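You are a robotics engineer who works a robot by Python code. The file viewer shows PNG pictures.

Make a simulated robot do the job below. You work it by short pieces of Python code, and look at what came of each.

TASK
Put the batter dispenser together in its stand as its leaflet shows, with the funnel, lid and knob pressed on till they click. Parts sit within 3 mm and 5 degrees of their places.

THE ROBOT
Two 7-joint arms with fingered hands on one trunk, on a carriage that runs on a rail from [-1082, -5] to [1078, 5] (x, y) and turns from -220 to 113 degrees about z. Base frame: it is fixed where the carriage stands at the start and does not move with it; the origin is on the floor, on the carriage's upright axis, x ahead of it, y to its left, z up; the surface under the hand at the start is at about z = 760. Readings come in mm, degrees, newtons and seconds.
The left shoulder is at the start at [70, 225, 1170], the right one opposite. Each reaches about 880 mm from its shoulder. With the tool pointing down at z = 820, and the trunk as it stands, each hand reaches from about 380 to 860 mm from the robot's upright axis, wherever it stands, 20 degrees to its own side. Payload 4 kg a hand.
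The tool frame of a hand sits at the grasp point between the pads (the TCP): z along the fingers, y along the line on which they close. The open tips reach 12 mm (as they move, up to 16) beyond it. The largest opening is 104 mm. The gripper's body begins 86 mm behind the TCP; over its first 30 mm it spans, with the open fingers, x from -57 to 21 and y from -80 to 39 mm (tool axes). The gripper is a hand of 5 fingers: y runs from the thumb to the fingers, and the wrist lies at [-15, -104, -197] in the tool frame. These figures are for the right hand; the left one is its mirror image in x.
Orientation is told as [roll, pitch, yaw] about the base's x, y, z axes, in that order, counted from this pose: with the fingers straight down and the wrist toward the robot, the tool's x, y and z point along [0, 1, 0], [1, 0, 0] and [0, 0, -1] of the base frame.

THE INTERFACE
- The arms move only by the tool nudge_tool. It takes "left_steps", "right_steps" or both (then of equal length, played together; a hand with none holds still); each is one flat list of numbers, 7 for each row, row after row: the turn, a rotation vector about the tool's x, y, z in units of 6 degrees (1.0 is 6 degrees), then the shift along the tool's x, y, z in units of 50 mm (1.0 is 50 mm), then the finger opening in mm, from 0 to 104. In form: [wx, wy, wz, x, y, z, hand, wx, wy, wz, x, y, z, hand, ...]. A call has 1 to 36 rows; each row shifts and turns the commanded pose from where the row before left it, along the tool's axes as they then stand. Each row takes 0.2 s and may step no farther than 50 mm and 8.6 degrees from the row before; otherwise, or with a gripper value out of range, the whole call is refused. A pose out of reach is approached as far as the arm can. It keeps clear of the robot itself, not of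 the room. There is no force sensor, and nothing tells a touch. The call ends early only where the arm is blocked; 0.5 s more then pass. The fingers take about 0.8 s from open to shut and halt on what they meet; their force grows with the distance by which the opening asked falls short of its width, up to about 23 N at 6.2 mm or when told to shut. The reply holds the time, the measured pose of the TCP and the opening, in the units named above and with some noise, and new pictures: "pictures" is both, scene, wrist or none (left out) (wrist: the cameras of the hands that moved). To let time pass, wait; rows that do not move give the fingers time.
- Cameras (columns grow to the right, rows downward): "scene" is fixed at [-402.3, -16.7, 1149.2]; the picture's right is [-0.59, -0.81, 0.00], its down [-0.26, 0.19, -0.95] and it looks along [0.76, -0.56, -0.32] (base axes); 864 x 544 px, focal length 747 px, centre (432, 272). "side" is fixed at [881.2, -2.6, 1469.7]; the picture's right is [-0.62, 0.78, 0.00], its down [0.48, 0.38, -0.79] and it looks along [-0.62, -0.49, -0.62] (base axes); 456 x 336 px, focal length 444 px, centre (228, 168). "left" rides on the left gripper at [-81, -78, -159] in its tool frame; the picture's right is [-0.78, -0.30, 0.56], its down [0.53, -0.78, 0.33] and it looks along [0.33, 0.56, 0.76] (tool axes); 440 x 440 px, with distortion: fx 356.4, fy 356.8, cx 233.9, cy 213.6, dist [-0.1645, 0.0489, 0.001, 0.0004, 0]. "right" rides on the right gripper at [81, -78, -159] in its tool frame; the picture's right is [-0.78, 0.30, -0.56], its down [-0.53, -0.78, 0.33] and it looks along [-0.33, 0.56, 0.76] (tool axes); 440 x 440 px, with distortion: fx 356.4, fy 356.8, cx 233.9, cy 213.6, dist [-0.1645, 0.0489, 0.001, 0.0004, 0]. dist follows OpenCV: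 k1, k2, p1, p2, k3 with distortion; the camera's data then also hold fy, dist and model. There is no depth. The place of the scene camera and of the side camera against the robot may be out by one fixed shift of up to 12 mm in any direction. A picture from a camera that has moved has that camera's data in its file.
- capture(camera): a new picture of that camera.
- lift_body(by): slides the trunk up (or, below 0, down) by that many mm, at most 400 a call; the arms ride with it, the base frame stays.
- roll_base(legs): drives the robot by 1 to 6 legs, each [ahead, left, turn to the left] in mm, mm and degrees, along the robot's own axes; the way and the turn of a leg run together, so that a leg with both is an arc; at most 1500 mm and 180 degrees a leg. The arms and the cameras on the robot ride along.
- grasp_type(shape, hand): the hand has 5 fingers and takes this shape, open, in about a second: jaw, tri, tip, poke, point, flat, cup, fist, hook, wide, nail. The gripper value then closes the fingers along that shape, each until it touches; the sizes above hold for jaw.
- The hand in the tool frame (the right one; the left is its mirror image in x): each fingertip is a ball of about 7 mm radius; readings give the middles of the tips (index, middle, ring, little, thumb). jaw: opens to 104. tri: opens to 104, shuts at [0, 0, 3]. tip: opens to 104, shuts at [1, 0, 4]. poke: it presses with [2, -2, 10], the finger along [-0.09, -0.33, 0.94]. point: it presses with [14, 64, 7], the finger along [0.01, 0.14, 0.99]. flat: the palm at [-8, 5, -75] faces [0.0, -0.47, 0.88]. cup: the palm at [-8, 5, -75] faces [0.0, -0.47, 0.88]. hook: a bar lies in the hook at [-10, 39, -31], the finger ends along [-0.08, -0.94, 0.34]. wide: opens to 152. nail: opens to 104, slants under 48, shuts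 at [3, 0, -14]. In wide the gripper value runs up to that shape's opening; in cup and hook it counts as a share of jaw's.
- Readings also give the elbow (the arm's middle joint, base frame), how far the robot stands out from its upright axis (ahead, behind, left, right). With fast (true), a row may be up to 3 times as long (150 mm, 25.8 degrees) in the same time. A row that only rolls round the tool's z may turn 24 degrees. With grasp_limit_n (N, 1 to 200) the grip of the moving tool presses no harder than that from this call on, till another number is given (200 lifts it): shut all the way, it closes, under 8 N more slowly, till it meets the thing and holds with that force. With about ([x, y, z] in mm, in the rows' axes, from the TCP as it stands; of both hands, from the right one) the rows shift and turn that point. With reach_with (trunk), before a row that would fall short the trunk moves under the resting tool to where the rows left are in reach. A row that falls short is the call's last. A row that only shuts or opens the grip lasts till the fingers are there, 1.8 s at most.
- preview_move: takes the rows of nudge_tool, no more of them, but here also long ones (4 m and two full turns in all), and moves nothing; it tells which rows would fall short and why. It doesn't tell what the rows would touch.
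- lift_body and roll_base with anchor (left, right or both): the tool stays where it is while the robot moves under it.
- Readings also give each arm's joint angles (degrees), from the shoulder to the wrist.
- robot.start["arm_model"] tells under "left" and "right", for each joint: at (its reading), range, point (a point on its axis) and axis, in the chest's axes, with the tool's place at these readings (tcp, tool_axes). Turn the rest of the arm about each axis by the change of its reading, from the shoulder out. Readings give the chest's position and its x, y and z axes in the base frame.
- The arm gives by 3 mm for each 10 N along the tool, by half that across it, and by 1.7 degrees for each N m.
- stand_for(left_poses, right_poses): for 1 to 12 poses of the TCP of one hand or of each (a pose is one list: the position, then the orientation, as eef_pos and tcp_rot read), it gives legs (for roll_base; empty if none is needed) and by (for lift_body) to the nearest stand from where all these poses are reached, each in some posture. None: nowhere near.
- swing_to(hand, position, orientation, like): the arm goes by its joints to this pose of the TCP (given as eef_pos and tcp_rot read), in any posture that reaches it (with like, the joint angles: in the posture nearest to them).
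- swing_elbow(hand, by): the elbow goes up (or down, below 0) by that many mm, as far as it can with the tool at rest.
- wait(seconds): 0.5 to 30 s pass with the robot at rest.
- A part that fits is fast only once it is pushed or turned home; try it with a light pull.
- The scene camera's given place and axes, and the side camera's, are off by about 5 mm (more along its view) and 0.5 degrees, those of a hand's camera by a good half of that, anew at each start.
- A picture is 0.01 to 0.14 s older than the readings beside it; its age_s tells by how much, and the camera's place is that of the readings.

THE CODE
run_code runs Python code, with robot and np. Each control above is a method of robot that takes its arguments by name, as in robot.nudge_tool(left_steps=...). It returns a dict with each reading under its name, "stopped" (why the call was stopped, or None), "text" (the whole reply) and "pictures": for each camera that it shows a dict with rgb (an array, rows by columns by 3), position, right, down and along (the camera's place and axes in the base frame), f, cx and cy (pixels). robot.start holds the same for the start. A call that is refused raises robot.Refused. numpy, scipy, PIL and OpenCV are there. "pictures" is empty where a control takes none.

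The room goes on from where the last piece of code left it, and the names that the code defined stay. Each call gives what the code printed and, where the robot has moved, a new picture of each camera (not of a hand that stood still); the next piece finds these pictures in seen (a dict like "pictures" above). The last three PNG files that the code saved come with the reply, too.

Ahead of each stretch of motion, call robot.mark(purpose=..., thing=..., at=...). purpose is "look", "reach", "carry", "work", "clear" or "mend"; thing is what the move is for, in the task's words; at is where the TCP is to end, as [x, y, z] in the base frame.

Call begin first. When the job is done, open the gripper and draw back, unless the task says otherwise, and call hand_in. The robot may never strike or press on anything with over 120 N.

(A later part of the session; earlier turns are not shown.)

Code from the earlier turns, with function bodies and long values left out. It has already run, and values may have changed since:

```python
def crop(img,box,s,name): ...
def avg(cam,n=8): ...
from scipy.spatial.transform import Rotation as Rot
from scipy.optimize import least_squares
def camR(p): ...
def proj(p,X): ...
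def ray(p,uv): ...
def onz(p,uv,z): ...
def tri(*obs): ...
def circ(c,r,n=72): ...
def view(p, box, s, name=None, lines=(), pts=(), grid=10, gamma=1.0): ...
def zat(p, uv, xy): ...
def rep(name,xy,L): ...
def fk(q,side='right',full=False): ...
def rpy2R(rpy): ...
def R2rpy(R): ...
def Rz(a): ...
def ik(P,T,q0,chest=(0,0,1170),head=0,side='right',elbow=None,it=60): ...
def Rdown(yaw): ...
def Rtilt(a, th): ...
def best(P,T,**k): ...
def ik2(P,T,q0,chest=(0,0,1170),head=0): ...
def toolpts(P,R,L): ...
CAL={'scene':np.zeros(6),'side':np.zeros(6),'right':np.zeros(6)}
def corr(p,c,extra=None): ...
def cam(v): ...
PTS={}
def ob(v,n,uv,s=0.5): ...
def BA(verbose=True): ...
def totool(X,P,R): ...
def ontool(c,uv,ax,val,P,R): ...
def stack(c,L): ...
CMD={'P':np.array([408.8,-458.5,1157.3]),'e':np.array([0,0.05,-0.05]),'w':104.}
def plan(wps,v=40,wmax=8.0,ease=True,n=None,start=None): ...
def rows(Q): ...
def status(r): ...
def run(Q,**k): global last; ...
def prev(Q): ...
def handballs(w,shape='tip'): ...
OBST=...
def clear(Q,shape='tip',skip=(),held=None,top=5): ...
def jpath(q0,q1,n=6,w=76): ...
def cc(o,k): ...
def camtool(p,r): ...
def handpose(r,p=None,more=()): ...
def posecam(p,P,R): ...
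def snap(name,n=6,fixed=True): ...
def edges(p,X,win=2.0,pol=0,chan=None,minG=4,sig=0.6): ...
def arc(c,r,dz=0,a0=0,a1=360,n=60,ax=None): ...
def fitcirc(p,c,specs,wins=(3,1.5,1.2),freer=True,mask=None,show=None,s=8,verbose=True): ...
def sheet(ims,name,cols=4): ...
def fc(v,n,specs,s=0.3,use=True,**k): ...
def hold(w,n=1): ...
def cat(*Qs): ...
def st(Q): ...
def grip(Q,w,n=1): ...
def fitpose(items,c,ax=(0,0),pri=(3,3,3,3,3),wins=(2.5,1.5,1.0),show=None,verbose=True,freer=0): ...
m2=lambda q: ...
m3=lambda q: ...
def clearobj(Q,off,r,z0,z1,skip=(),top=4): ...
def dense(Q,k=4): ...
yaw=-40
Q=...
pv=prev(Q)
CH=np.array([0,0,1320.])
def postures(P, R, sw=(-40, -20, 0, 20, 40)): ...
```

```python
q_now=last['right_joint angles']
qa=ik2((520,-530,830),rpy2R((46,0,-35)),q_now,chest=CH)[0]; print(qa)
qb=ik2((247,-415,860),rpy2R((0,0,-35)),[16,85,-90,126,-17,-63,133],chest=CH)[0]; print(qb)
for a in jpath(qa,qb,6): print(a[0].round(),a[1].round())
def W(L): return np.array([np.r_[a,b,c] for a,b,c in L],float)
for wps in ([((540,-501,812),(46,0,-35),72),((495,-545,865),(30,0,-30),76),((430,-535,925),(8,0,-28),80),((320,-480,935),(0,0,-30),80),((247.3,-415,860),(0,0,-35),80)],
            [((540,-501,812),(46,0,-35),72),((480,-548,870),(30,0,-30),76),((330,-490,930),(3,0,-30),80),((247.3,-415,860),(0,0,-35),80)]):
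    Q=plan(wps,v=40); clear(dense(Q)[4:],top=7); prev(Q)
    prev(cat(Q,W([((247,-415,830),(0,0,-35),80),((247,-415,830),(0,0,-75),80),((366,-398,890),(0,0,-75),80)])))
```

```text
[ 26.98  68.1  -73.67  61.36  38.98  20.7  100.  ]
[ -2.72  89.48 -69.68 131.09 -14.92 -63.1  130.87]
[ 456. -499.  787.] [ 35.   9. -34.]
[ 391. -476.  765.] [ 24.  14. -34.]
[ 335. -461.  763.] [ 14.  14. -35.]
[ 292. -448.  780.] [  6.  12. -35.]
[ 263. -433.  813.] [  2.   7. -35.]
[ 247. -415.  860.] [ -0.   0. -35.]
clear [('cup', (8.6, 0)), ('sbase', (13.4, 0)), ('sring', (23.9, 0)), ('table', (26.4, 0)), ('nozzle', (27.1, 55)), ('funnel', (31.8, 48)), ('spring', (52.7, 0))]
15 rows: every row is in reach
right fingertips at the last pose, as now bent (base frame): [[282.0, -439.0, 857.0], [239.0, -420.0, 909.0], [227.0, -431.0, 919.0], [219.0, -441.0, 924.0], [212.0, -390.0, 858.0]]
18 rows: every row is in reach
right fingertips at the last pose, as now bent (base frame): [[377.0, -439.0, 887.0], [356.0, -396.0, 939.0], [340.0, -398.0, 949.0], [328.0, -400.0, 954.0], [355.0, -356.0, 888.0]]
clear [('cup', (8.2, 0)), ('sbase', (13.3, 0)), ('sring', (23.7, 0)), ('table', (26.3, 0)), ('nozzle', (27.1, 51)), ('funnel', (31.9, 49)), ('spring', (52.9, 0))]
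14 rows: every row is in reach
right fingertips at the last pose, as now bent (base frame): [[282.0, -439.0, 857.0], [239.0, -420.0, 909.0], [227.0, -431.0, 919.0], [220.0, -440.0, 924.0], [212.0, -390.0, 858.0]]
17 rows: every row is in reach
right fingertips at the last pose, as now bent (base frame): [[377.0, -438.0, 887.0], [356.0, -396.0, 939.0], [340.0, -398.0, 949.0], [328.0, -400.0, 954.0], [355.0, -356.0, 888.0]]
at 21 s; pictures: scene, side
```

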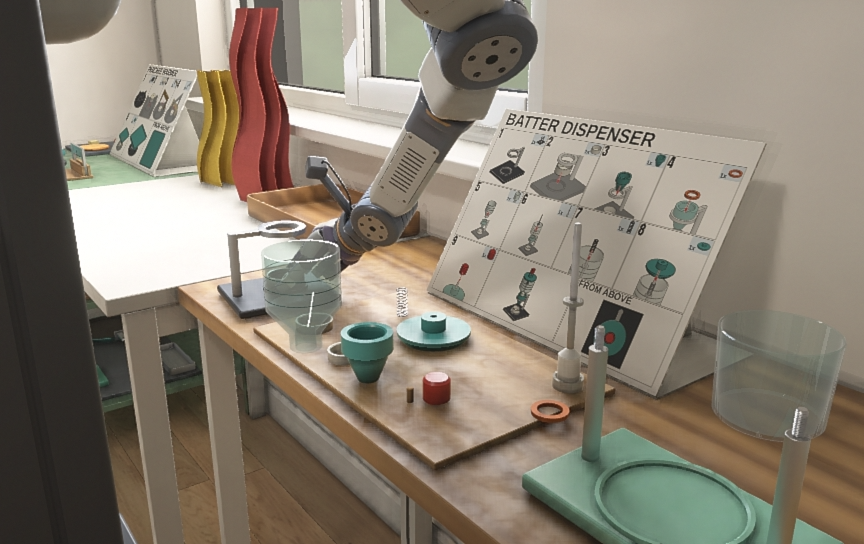

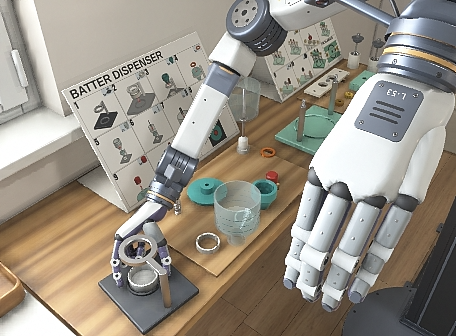

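```python
Q=plan([((540,-501,812),(46,0,-35),72),((490,-545,865),(30,6,-33),76),((420,-535,922),(12,8,-33),80),((315,-485,932),(3,4,-35),80),((247.3,-415,860),(0,0,-35),80)],v=38)
clear(dense(Q)[4:],top=7); pv=prev(cat(Q,W([((247,-415,830),(0,0,-35),80),((247,-415,830),(0,0,-75),80),((366,-398,890),(0,0,-75),80)])))
if 'every row' in pv['text']:
    robot.mark(purpose='reach',thing='nozzle',at=[247,-415,818])
    r=run(Q); o=snap('r7'); sh=[]
    fc('r7','noztop',[dict(r=29,pol=-1),dict(r=21.7,pol=1)],use=False)
    view(cam('r7'),(0,0,440,440),3,'a.png',pts=list(PTS.values()),grid=20); sheet(sh,'b.png')
```

```text
clear [('cup', (8.0, 0)), ('sbase', (12.9, 0)), ('sring', (23.3, 0)), ('table', (25.9, 0)), ('nozzle', (27.1, 55)), ('funnel', (32.4, 55)), ('spring', (52.7, 0))]
18 rows: right hand would fall short: row 6, 7, 8, 9, 10, 11, 12, 13, 14, 15, 16, 17 (row 6: joint 3 at its end (1 is at the shoulder); short by 21.0 mm and 5.0 degrees; another posture of the arm reaches the last pose; with reach_with the robot looks for a place from which the rows are in reach)
right fingertips at the last pose, as now bent (base frame): [[377.0, -438.0, 887.0], [356.0, -396.0, 939.0], [340.0, -398.0, 949.0], [328.0, -400.0, 954.0], [355.0, -356.0, 888.0]]
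at 21 s; pictures: scene, side
```

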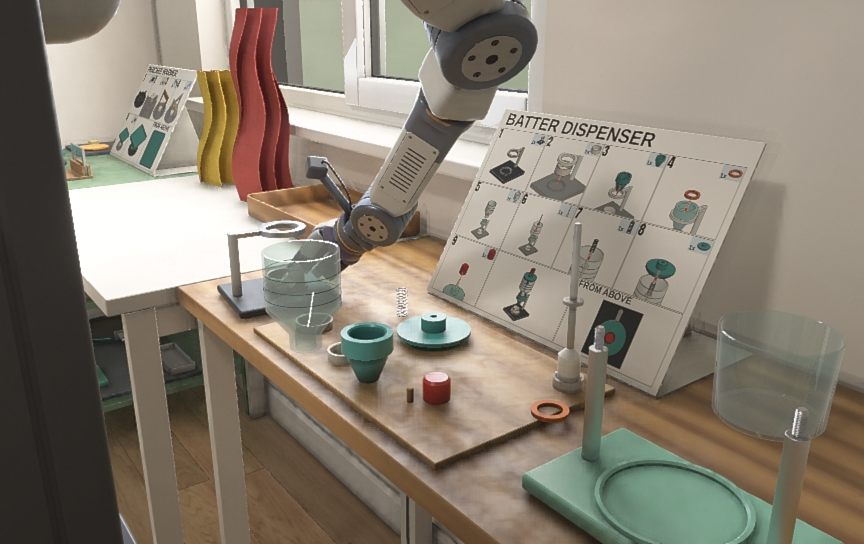

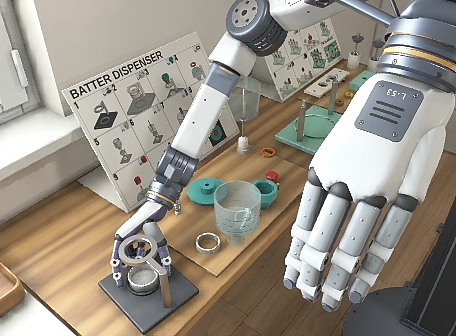

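```python
probe=W([((247,-415,830),(0,0,-35),80),((247,-415,830),(0,0,-75),80),((366,-398,890),(0,0,-75),80)])
for pit in (-6,-3,0,3):
    for ym in (-36,-30,-24):
        Q=plan([((540,-501,812),(46,0,-35),72),((495,-545,865),(30,pit,ym),76),((430,-535,925),(8,pit,ym),80),((320,-480,935),(0,0,(ym-35)/2),80),((247.3,-415,860),(0,0,-35),80)],v=40)
        t=robot.preview_move(right_steps=rows(cat(Q,probe)))['text']; print(pit,ym,t[:130].split('\n')[0])
```

```text
-6 -36 every row is in reach
-6 -30 every row is in reach
-6 -24 every row is in reach
-3 -36 every row is in reach
-3 -30 every row is in reach
-3 -24 every row is in reach
0 -36 every row is in reach
0 -30 every row is in reach
0 -24 every row is in reach
3 -36 every row is in reach
3 -30 every row is in reach
3 -24 right hand would fall short: row 7, 8, 9, 10, 11, 12, 13, 14, 15, 16, 17, 18, 19 (row 7: joint 3, 7 at its end (1 is at the should
at 21 s; pictures: scene, side
```

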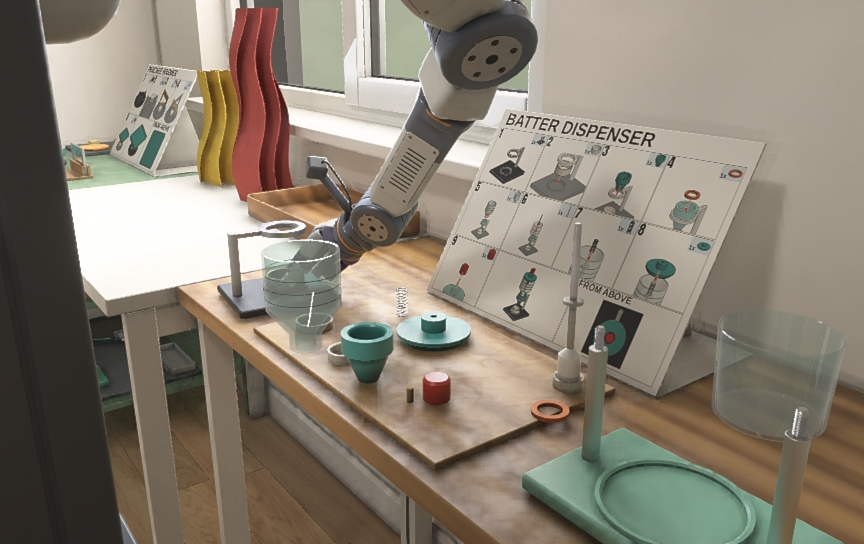

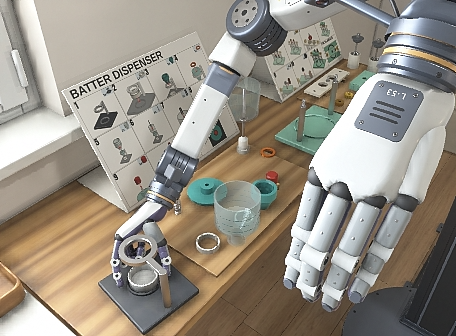

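```python
Q=plan([((540,-501,812),(46,0,-35),72),((495,-545,865),(30,-1,-34),76),((430,-535,925),(8,-1,-34),80),((320,-480,935),(0,0,-35),80),((247.3,-415,860),(0,0,-35),80)],v=40)
clear(dense(Q)[4:],top=7); pv=prev(cat(Q,probe))
if 'every row' in pv['text']:
    robot.mark(purpose='reach',thing='nozzle',at=[247,-415,818])
    r=run(Q); o=snap('r7'); sh=[]
    fc('r7','noztop',[dict(r=29,pol=-1),dict(r=21.7,pol=1)],use=False)
    view(cam('r7'),(0,0,440,440),3,'a.png',pts=list(PTS.values()),grid=20); sheet(sh,'b.png')
```

```text
clear [('cup', (8.5, 0)), ('sbase', (13.4, 0)), ('sring', (23.9, 0)), ('table', (26.4, 0)), ('nozzle', (27.1, 55)), ('funnel', (32.2, 54)), ('spring', (52.7, 0))]
18 rows: every row is in reach
right fingertips at the last pose, as now bent (base frame): [[377.0, -438.0, 887.0], [356.0, -396.0, 939.0], [340.0, -398.0, 949.0], [328.0, -400.0, 954.0], [355.0, -356.0, 888.0]]
t 24.4 stopped None pos [246.4, -414.6, 860.8] rot [0.1, 0.1, -34.9] err [-0.9  0.4  0.8] w 79.3 q [1.5, 89.6, -74.0, 131.1, -15.0, -62.9, 131.1] chest [-0.4, 0.6, 1320.3]
   tips [[-0.3, 47.1, 4.4], [-9.4, -4.4, -46.5], [-25.1, -7.3, -55.4], [-36.1, -7.6, -62.2], [-0.4, -48.5, 3.5]]
r7 hand [ 246.4  -414.67  860.48] [  0.11   0.1  -34.95] minus cmd [-0.9   0.33  0.48]
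r7 noztop  fit uv [197.43 287.93] r [29.27 21.69] n [23, 51] mad 0.18 C [ 246.57 -414.9   824.  ]
at 24 s; pictures: scene, right, side, a.png, b.png
```

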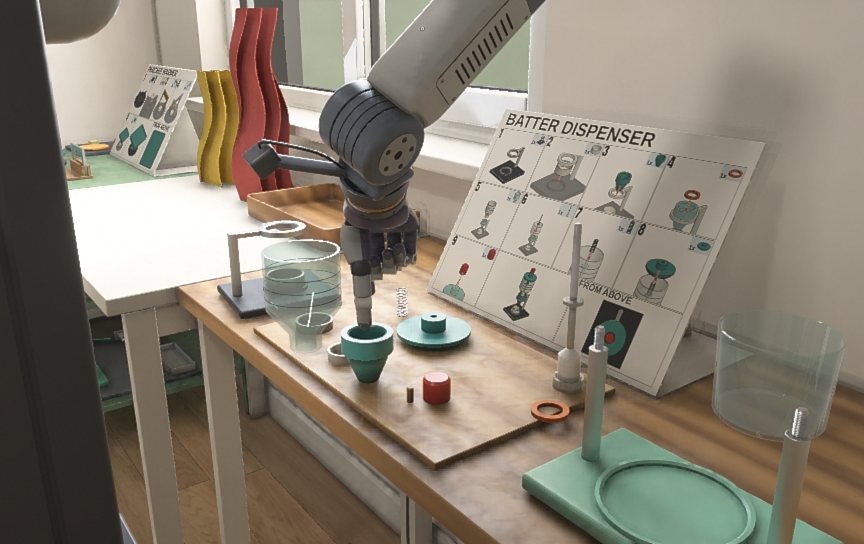

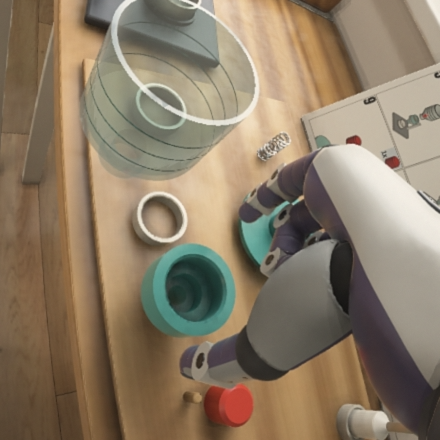

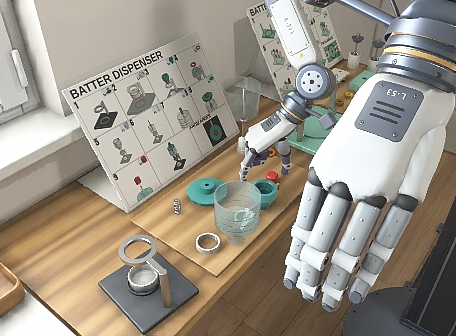

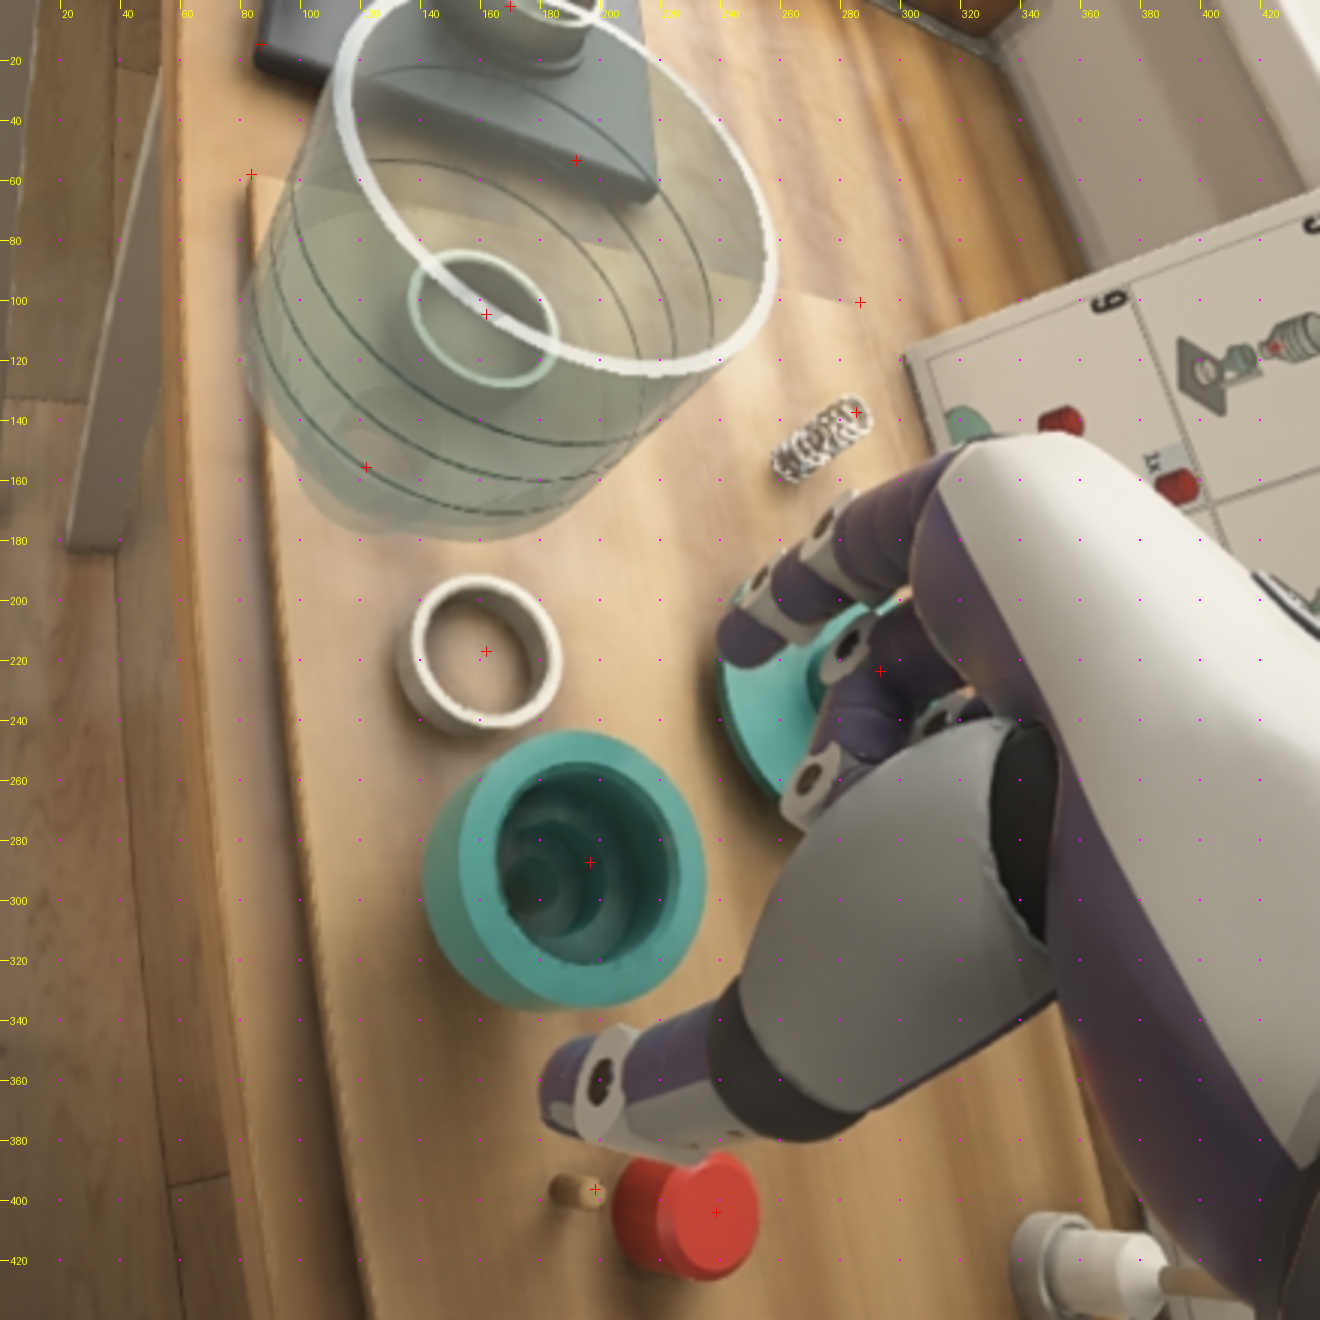

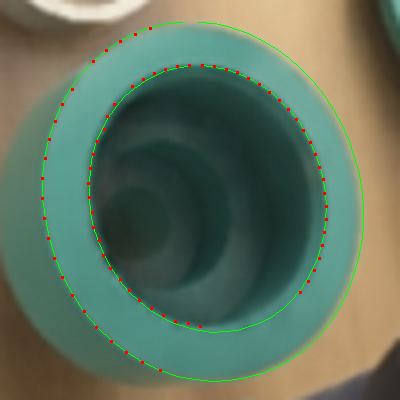

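```python
sh=[]
fc('r7','noztop',[dict(r=29,pol=-1,chan=(-1,1,0),a=(-130,10)),dict(r=29,pol=-1,a=(30,170)),dict(r=21.7,pol=1)])
fc('r7','funtop',[dict(r=46,pol=-1),dict(r=43.5,pol=1)],s=0.4)
fc('r7','ringA',[dict(r=24.6,pol=-1),dict(r=21.2,pol=1)],s=0.4)
fc('r7','ringB',[dict(r=23,pol=-1),dict(r=19.5,pol=1)],s=0.4)
fc('r5','ringtop',[dict(r=34,minG=2,a=(-60,200))],wins=(3,1.5,1),s=0.5)
BA(False); print({k:PTS[k] for k in ['ringtop','noztop','funtop','gasket','knobtop','lidhole','springtop','rodtop']}, CAL)
sheet(sh,'a.png',3)
c=PTS['noztop']
view(cam('r7'),(135,235,245,345),11,'b.png',gamma=.55,lines=stack(c,[(20.2,c[2]-1.5),(20.2,c[2]-20),(13,c[2]-20),(29,c[2]-21)]))
view(cam('r7'),(245,120,305,175),18,'c.png',lines=stack(PTS['springtop'],[(7,805),(7,767)]))
```

```text
r7 noztop  fit uv [197.35 287.95] r [28.5  29.26 21.69] n [60, 51, 51] mad 0.12 C [ 246.56 -414.85  823.98]
r7 funtop  fit uv [192.75  54.32] r [45.98 42.84] n [48, 50] mad 0.10 C [ 365.7  -398.42  891.47]
r7 ringA  fit uv [162.08 105.66] r [24.58 21.33] n [59, 60] mad 0.11 C [ 414.43 -435.88  778.31]
r7 ringB  fit uv [162.97 216.53] r [21.14 17.67] n [60, 60] mad 0.19 C [ 309.66 -421.59  777.65]
r5 ringtop  fit uv [192.74 180.67] r [33.87] n [55] mad 0.08 C [ 564.53 -466.83  867.27]
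{'ringtop': array([ 564.37, -466.92,  867.11]), 'noztop': array([ 246.87, -414.65,  824.04]), 'funtop': array([ 366.04, -398.03,  891.78]), 'gasket': array([  68.85, -522.75,  772.29]), 'knobtop': array([ 163.24, -448.22,  792.23]), 'lidhole': array([ 294.33, -541.08,  797.01]), 'springtop': array([ 382.05, -552.47,  805.29]), 'rodtop': array([ 101.08, -582.52,  951.44])} {'scene': array([ 7.69,  1.01, -2.03,  0.08,  0.02,  0.02]), 'side': array([-3.87,  2.88,  7.84,  0.14, -0.33,  0.03]), 'right': array([ 1.23,  1.66, -0.69,  0.11, -0.41,  0.07])}
at 24 s; pictures: a.png, b.png, c.png
```

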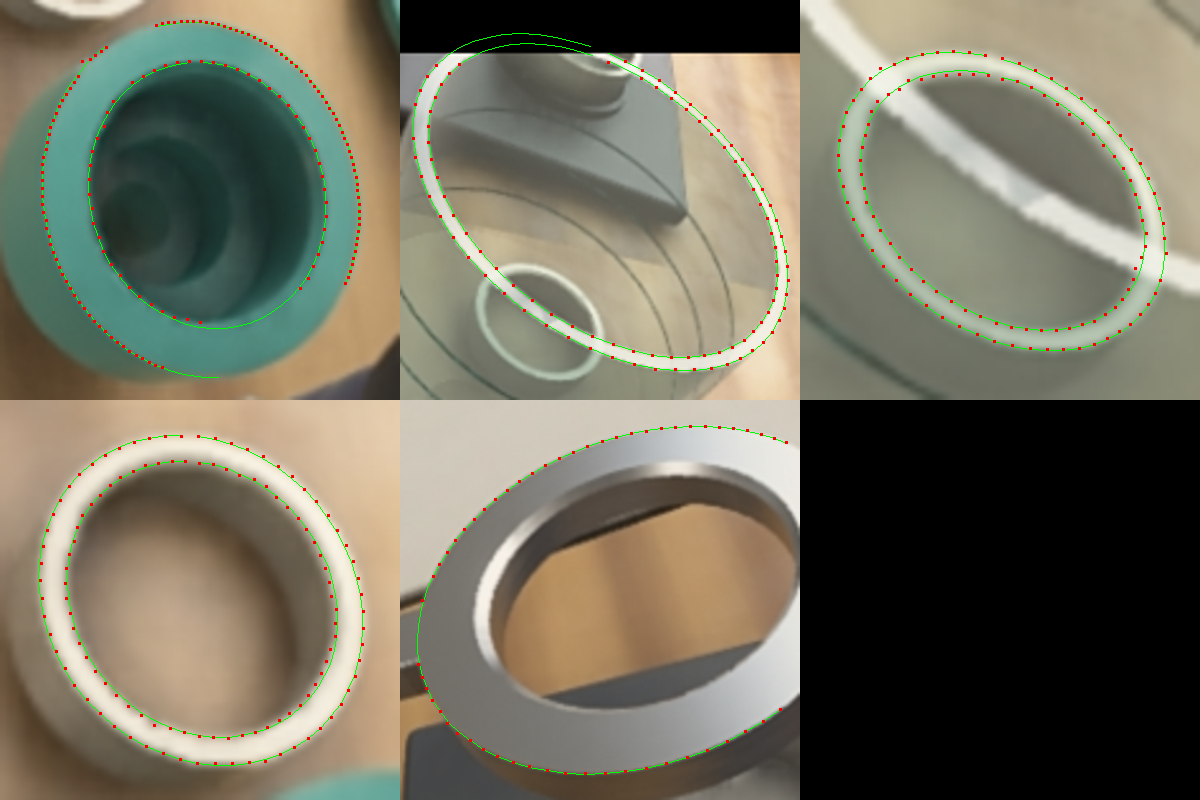

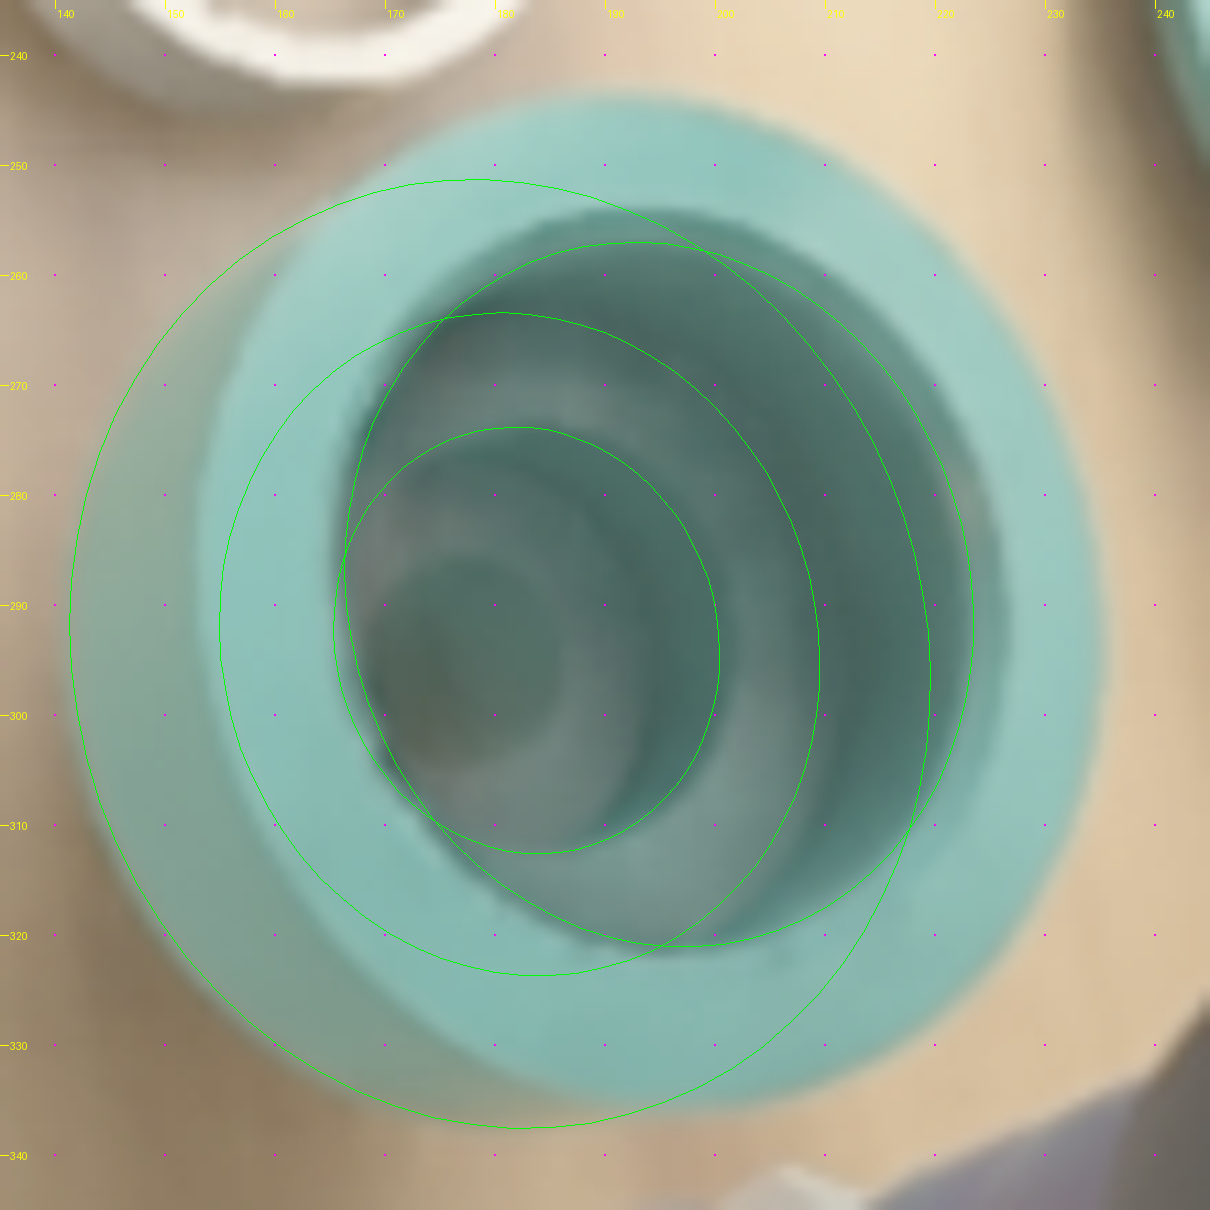

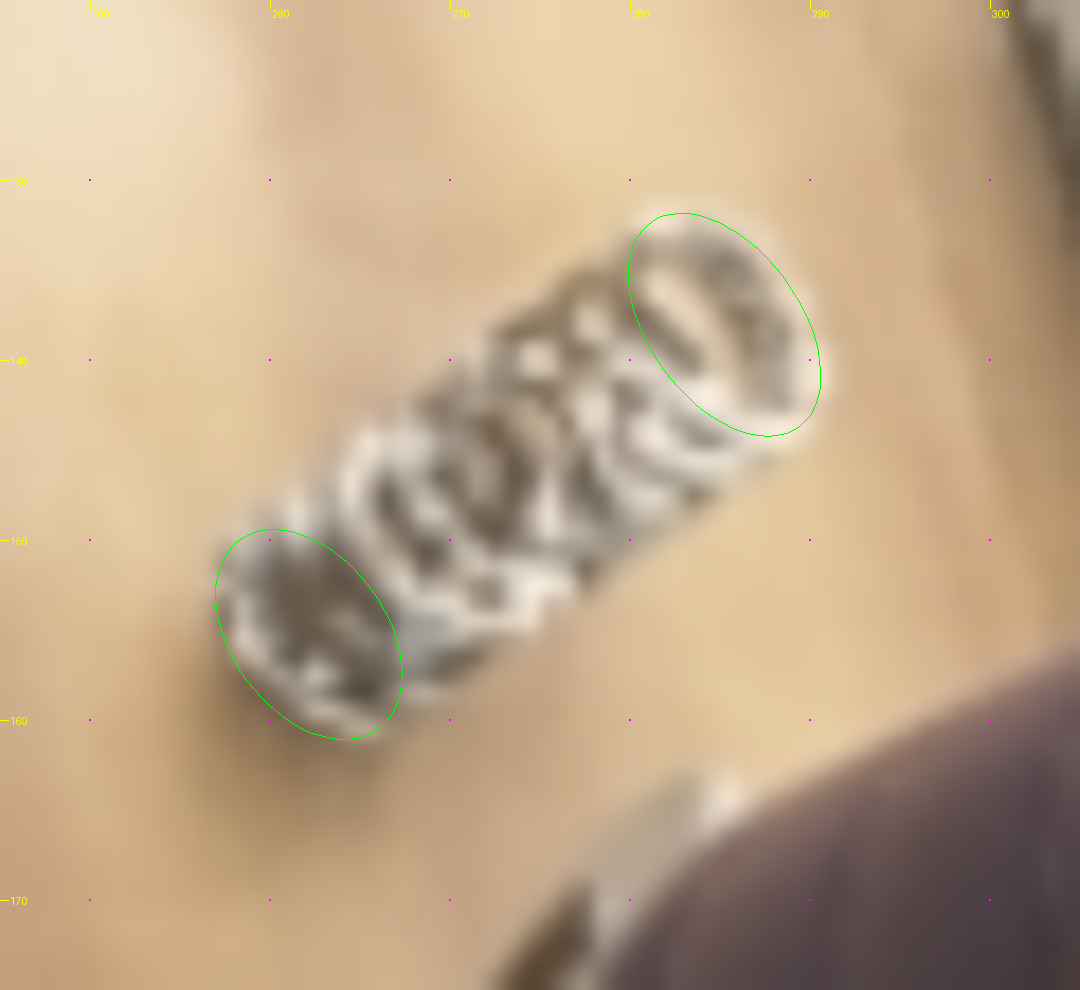

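```python
e=(0,0,-35)
Q=plan([((248.2,-415.1,818),e,74)],v=16)
robot.mark(purpose='reach',thing='nozzle',at=[247,-415,818])
r=run(cat(Q,grip(Q,0)),grasp_limit_n=12)
o=snap('r8'); sh=[]
NZ=lambda c,mk=None:[(c,dict(r=28.6,pol=-1,chan=(-1,1,0),a=(-130,10),mask=mk)),(c,dict(r=29.1,pol=-1,a=(30,170),mask=mk)),(c,dict(r=21.7,pol=1,mask=mk))]
csc=cc(o,'scene')
x=fitpose(NZ(cam('r8'),m3)+[(csc,dict(r=29.1,pol=-1)),(csc,dict(r=21.4,pol=1))],PTS['noztop'],show=sh)
nozoff=totool(x[:3],o['P'],o['R']); print(nozoff); sheet(sh,'a.png')
```

```text
t 27.4 stopped None pos [246.7, -413.6, 818.7] rot [0.1, 0.1, -34.9] err [-1.5  1.5  0.7] w 50.2 q [0.6, 83.1, -74.3, 123.9, -17.3, -61.9, 131.2] chest [-0.5, 0.8, 1320.2]
   tips [[0.0, 31.1, 4.2], [-9.3, -3.6, -53.2], [-24.1, -7.7, -60.5], [-36.1, -6.7, -65.4], [0.1, -34.0, 3.0]]
r8 hand [ 246.82 -414.2   818.68] [  0.12   0.09 -34.91] minus cmd [-1.38  0.9   0.68]
  pose c [ 247.15 -414.74  824.08] lean [-0.52 -0.06] r [28.6  29.09 21.71 29.1  21.4 ] n [33, 43, 38, 48, 45] mad 0.16
[-0.25  0.57 -5.4 ]
at 27 s; pictures: scene, right, side, a.png
```

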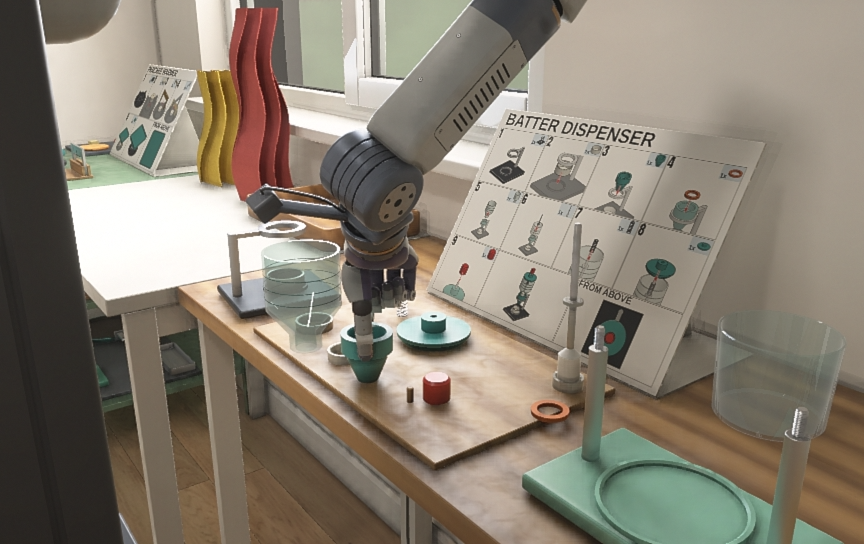

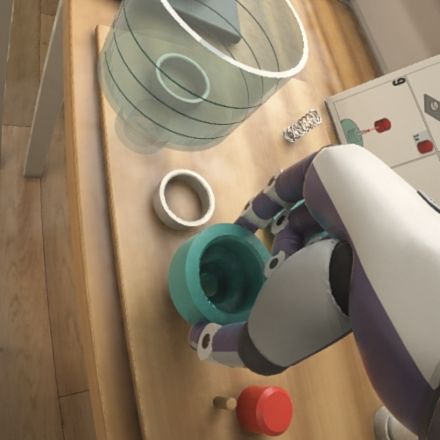

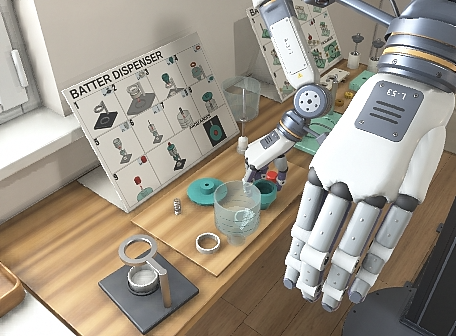

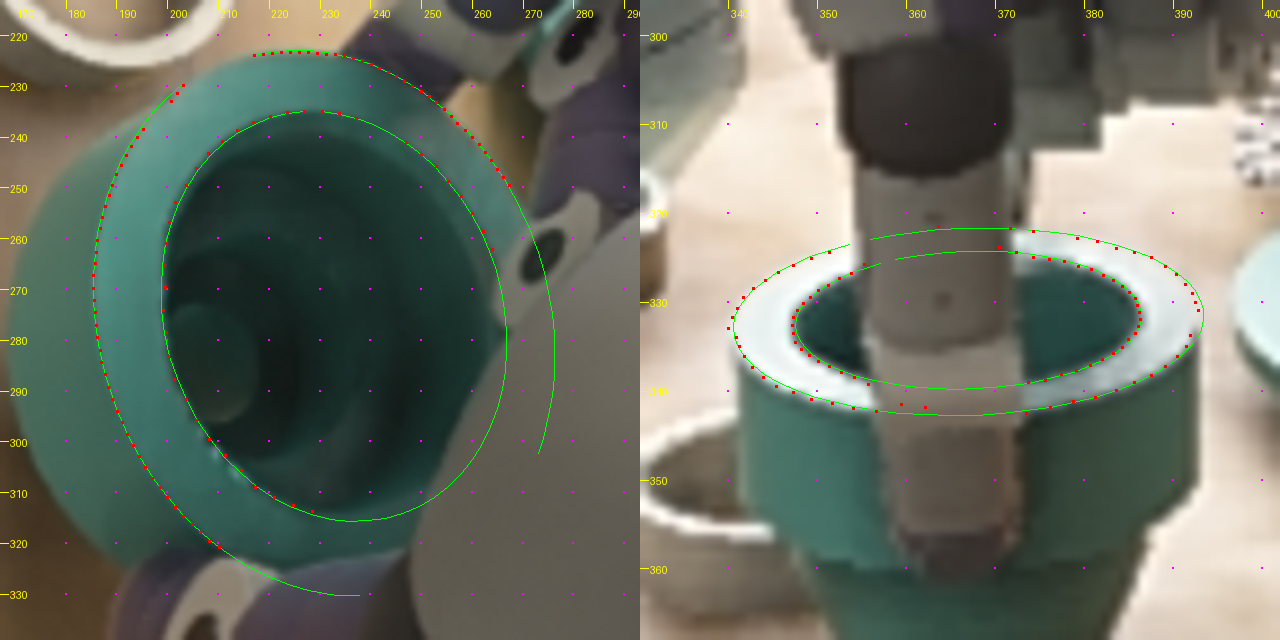

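```python
OBST.pop('nozzle'); AX=PTS['ringtop'][:2].copy()
def tcp_for(c,off,e): return np.array(c,float)-rpy2R(e)@np.array(off)
e=(0,0,-35); T=tcp_for((AX[0],AX[1],888),nozoff,e)-np.array([-1,0.4,0.8]); print(T)
Q=plan([((252,-425,862),e,0),((335,-505,925),e,0),((480,-500,955),e,0),(T+[-4,-1,62],e,0),(T+[0,0,15],e,0)],v=40)
clear(dense(Q),held=52); clearobj(dense(Q),nozoff,29,-21,0); clearobj(dense(Q)[:-12],nozoff,16,-57,0); pv=prev(Q)
print(Q[-5:,:3])
if 'every row' in pv['text']:
    robot.mark(purpose='carry',thing='nozzle',at=list(T))
    r=run(Q); o=snap('r9'); sh=[]
    csc=cc(o,'scene')
    x=fitpose(NZ(cam('r9'),m3)+[(csc,dict(r=29.1,pol=-1)),(csc,dict(r=21.4,pol=1))],o['P']+o['R']@nozoff,show=sh)
    cw=x[:3]; LL=stack(cw,[(28.7,cw[2]),(28.7,cw[2]-21),(22,cw[2]-27)])+[(L,(255,255,0)) for L in stack(AX,[(34,867.1)])]
    sh+=[view(csc,(245,180,320,255),8.5,None,lines=LL), view(cc(o,'side'),(105,210,170,275),9.8,None,lines=LL)]
    sheet(sh,'a.png',2)
```

```text
[ 565.05 -466.78  881.8 ]
clear [('sring', (16.3, 55)), ('sarm', (31.4, 55)), ('ringB', (31.9, 0)), ('funnel', (34.9, 0)), ('table', (47.8, 0))]
load clear [('sring', (14.2, 55)), ('sarm', (15.3, 55)), ('ringB', (29.0, 0)), ('funnel', (35.3, 14))]
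load clear [('table', (9.7, 0)), ('ringB', (26.1, 3)), ('sring', (32.9, 43)), ('funnel', (44.7, 25))]
14 rows: every row is in reach
right fingertips at the last pose, as now bent (base frame): [[591.0, -485.0, 893.0], [556.0, -472.0, 950.0], [545.0, -483.0, 958.0], [538.0, -492.0, 963.0], [537.0, -447.0, 894.0]]
[[ 498.68 -496.    954.52]
 [ 534.09 -481.3   951.5 ]
 [ 562.72 -467.36  937.11]
 [ 564.81 -466.84  910.27]
 [ 565.05 -466.78  896.8 ]]
t 30.7 stopped None pos [565.8, -466.7, 897.5] rot [0.1, -0.1, -34.9] err [0.75 0.08 0.7 ] w 50.1 q [26.7, 58.0, -40.8, 88.7, 27.6, -61.3, 65.9] chest [-0.2, 0.8, 1320.2]
   tips [[0.0, 31.1, 4.2], [-9.5, -2.6, -58.7], [-24.6, -4.2, -66.3], [-38.0, -5.8, -70.9], [0.1, -34.0, 3.0]]
r9 hand [ 566.1  -466.42  897.3 ] [  0.08  -0.13 -34.92] minus cmd [1.05 0.36 0.5 ]
  pose c [ 566.67 -467.7   901.73] lean [-0.91  0.49] r [28.6 29.1 21.7 29.1 21.4] n [33, 38, 40, 55, 39] mad 0.21
at 31 s; pictures: scene, right, side, a.png
```

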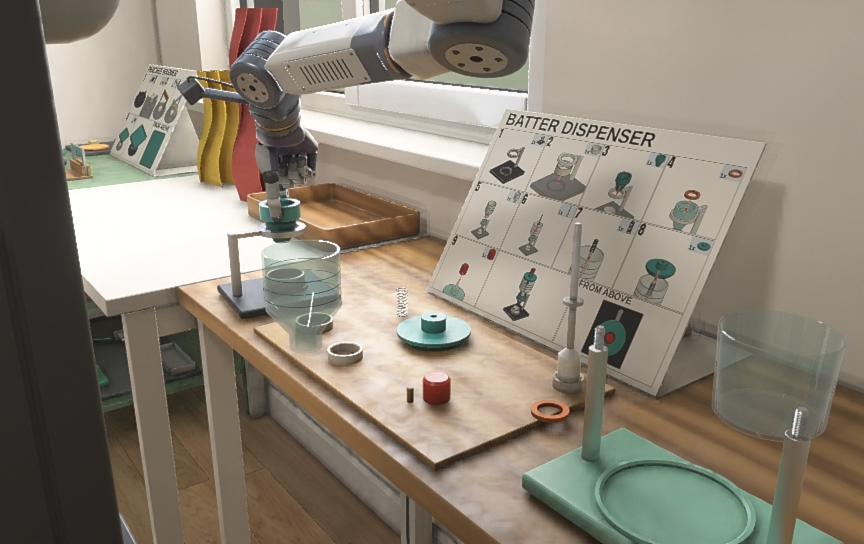

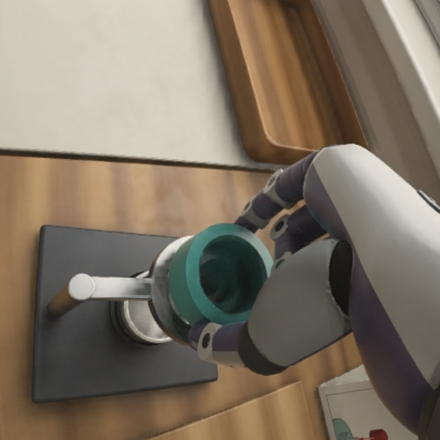

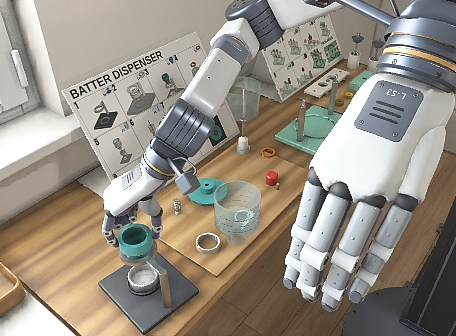

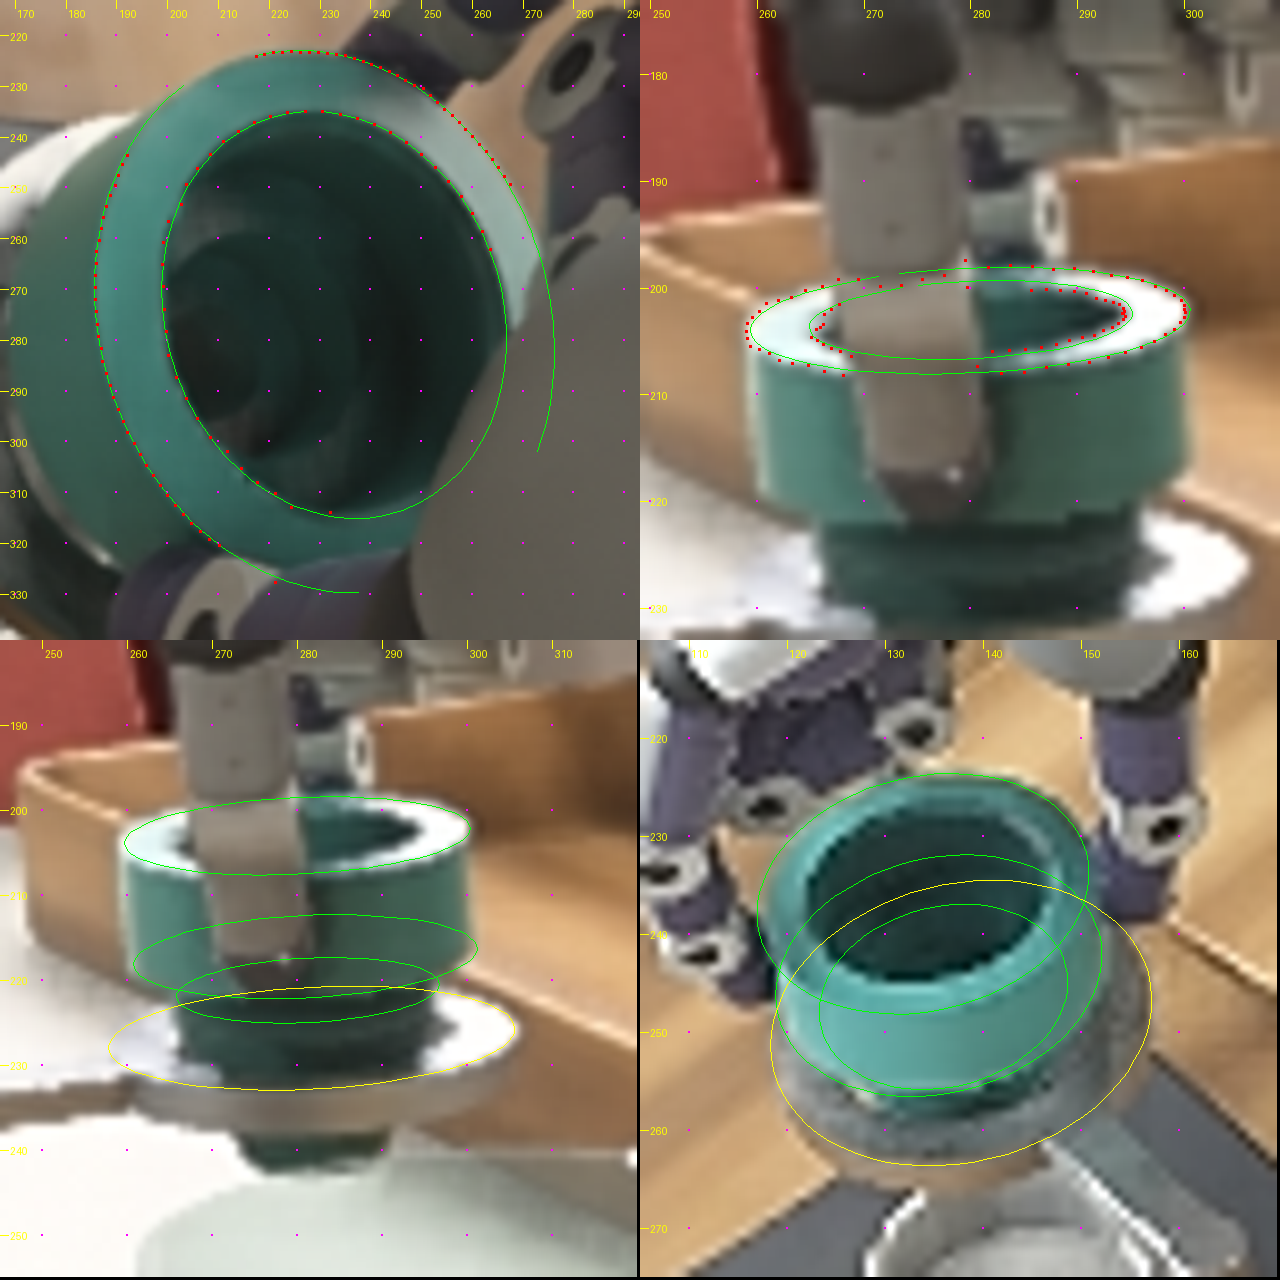

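```python
e=CMD['e']; T=CMD['P']+np.array([-1.9,0.2,-14.4])
Q=W([(T+[0,0,11],e,0),(T+[0,0,6],e,0),(T+[0,0,2],e,0),(T,e,0),(T,e,0)])
r=run(Q)
robot.mark(purpose='clear',thing='nozzle',at=list(T))
r=run(hold(72))
o=snap('r10'); sh=[]; csc=cc(o,'scene'); csd=cc(o,'side')
x=fitpose(NZ(cam('r10'),m3)+[(csc,dict(r=29.1,pol=-1)),(csc,dict(r=21.4,pol=1)),(csd,dict(r=29,pol=0,chan=(-1,1,0),a=(160,310)))],(AX[0],AX[1],888),show=sh)
sheet(sh,'a.png',3)
```

```text
t 31.7 stopped None pos [562.9, -465.9, 882.9] rot [0.1, -0.2, -34.9] err [-0.25  0.68  0.5 ] w 49.9 q [25.6, 57.3, -41.0, 87.6, 26.3, -59.8, 66.6] chest [-0.4, 0.6, 1320.2]
   tips [[0.0, 31.1, 4.2], [-9.5, -2.6, -58.7], [-24.6, -4.2, -66.3], [-38.0, -5.8, -70.9], [0.1, -34.0, 3.0]]
t 33.0 stopped None pos [563.0, -466.0, 883.1] rot [0.1, -0.2, -34.9] err [-0.15  0.58  0.7 ] w 73.8 q [25.6, 57.3, -41.0, 87.6, 26.3, -59.8, 66.6] chest [-0.4, 0.7, 1320.2]
   tips [[1.2, 43.5, 4.1], [-9.0, -3.7, -48.6], [-24.8, -6.2, -58.0], [-37.2, -7.7, -64.2], [0.3, -44.4, 2.6]]
r10 hand [ 563.1  -466.7   883.59] [  0.07  -0.22 -34.94] minus cmd [-0.05 -0.11  1.19]
  pose c [ 563.51 -467.31  888.23] lean [-0.6  -0.53] r [28.6  29.09 21.7  29.1  21.4  29.  ] n [34, 41, 40, 55, 39, 52] mad 0.25
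at 33 s; pictures: scene, right, side, a.png
```

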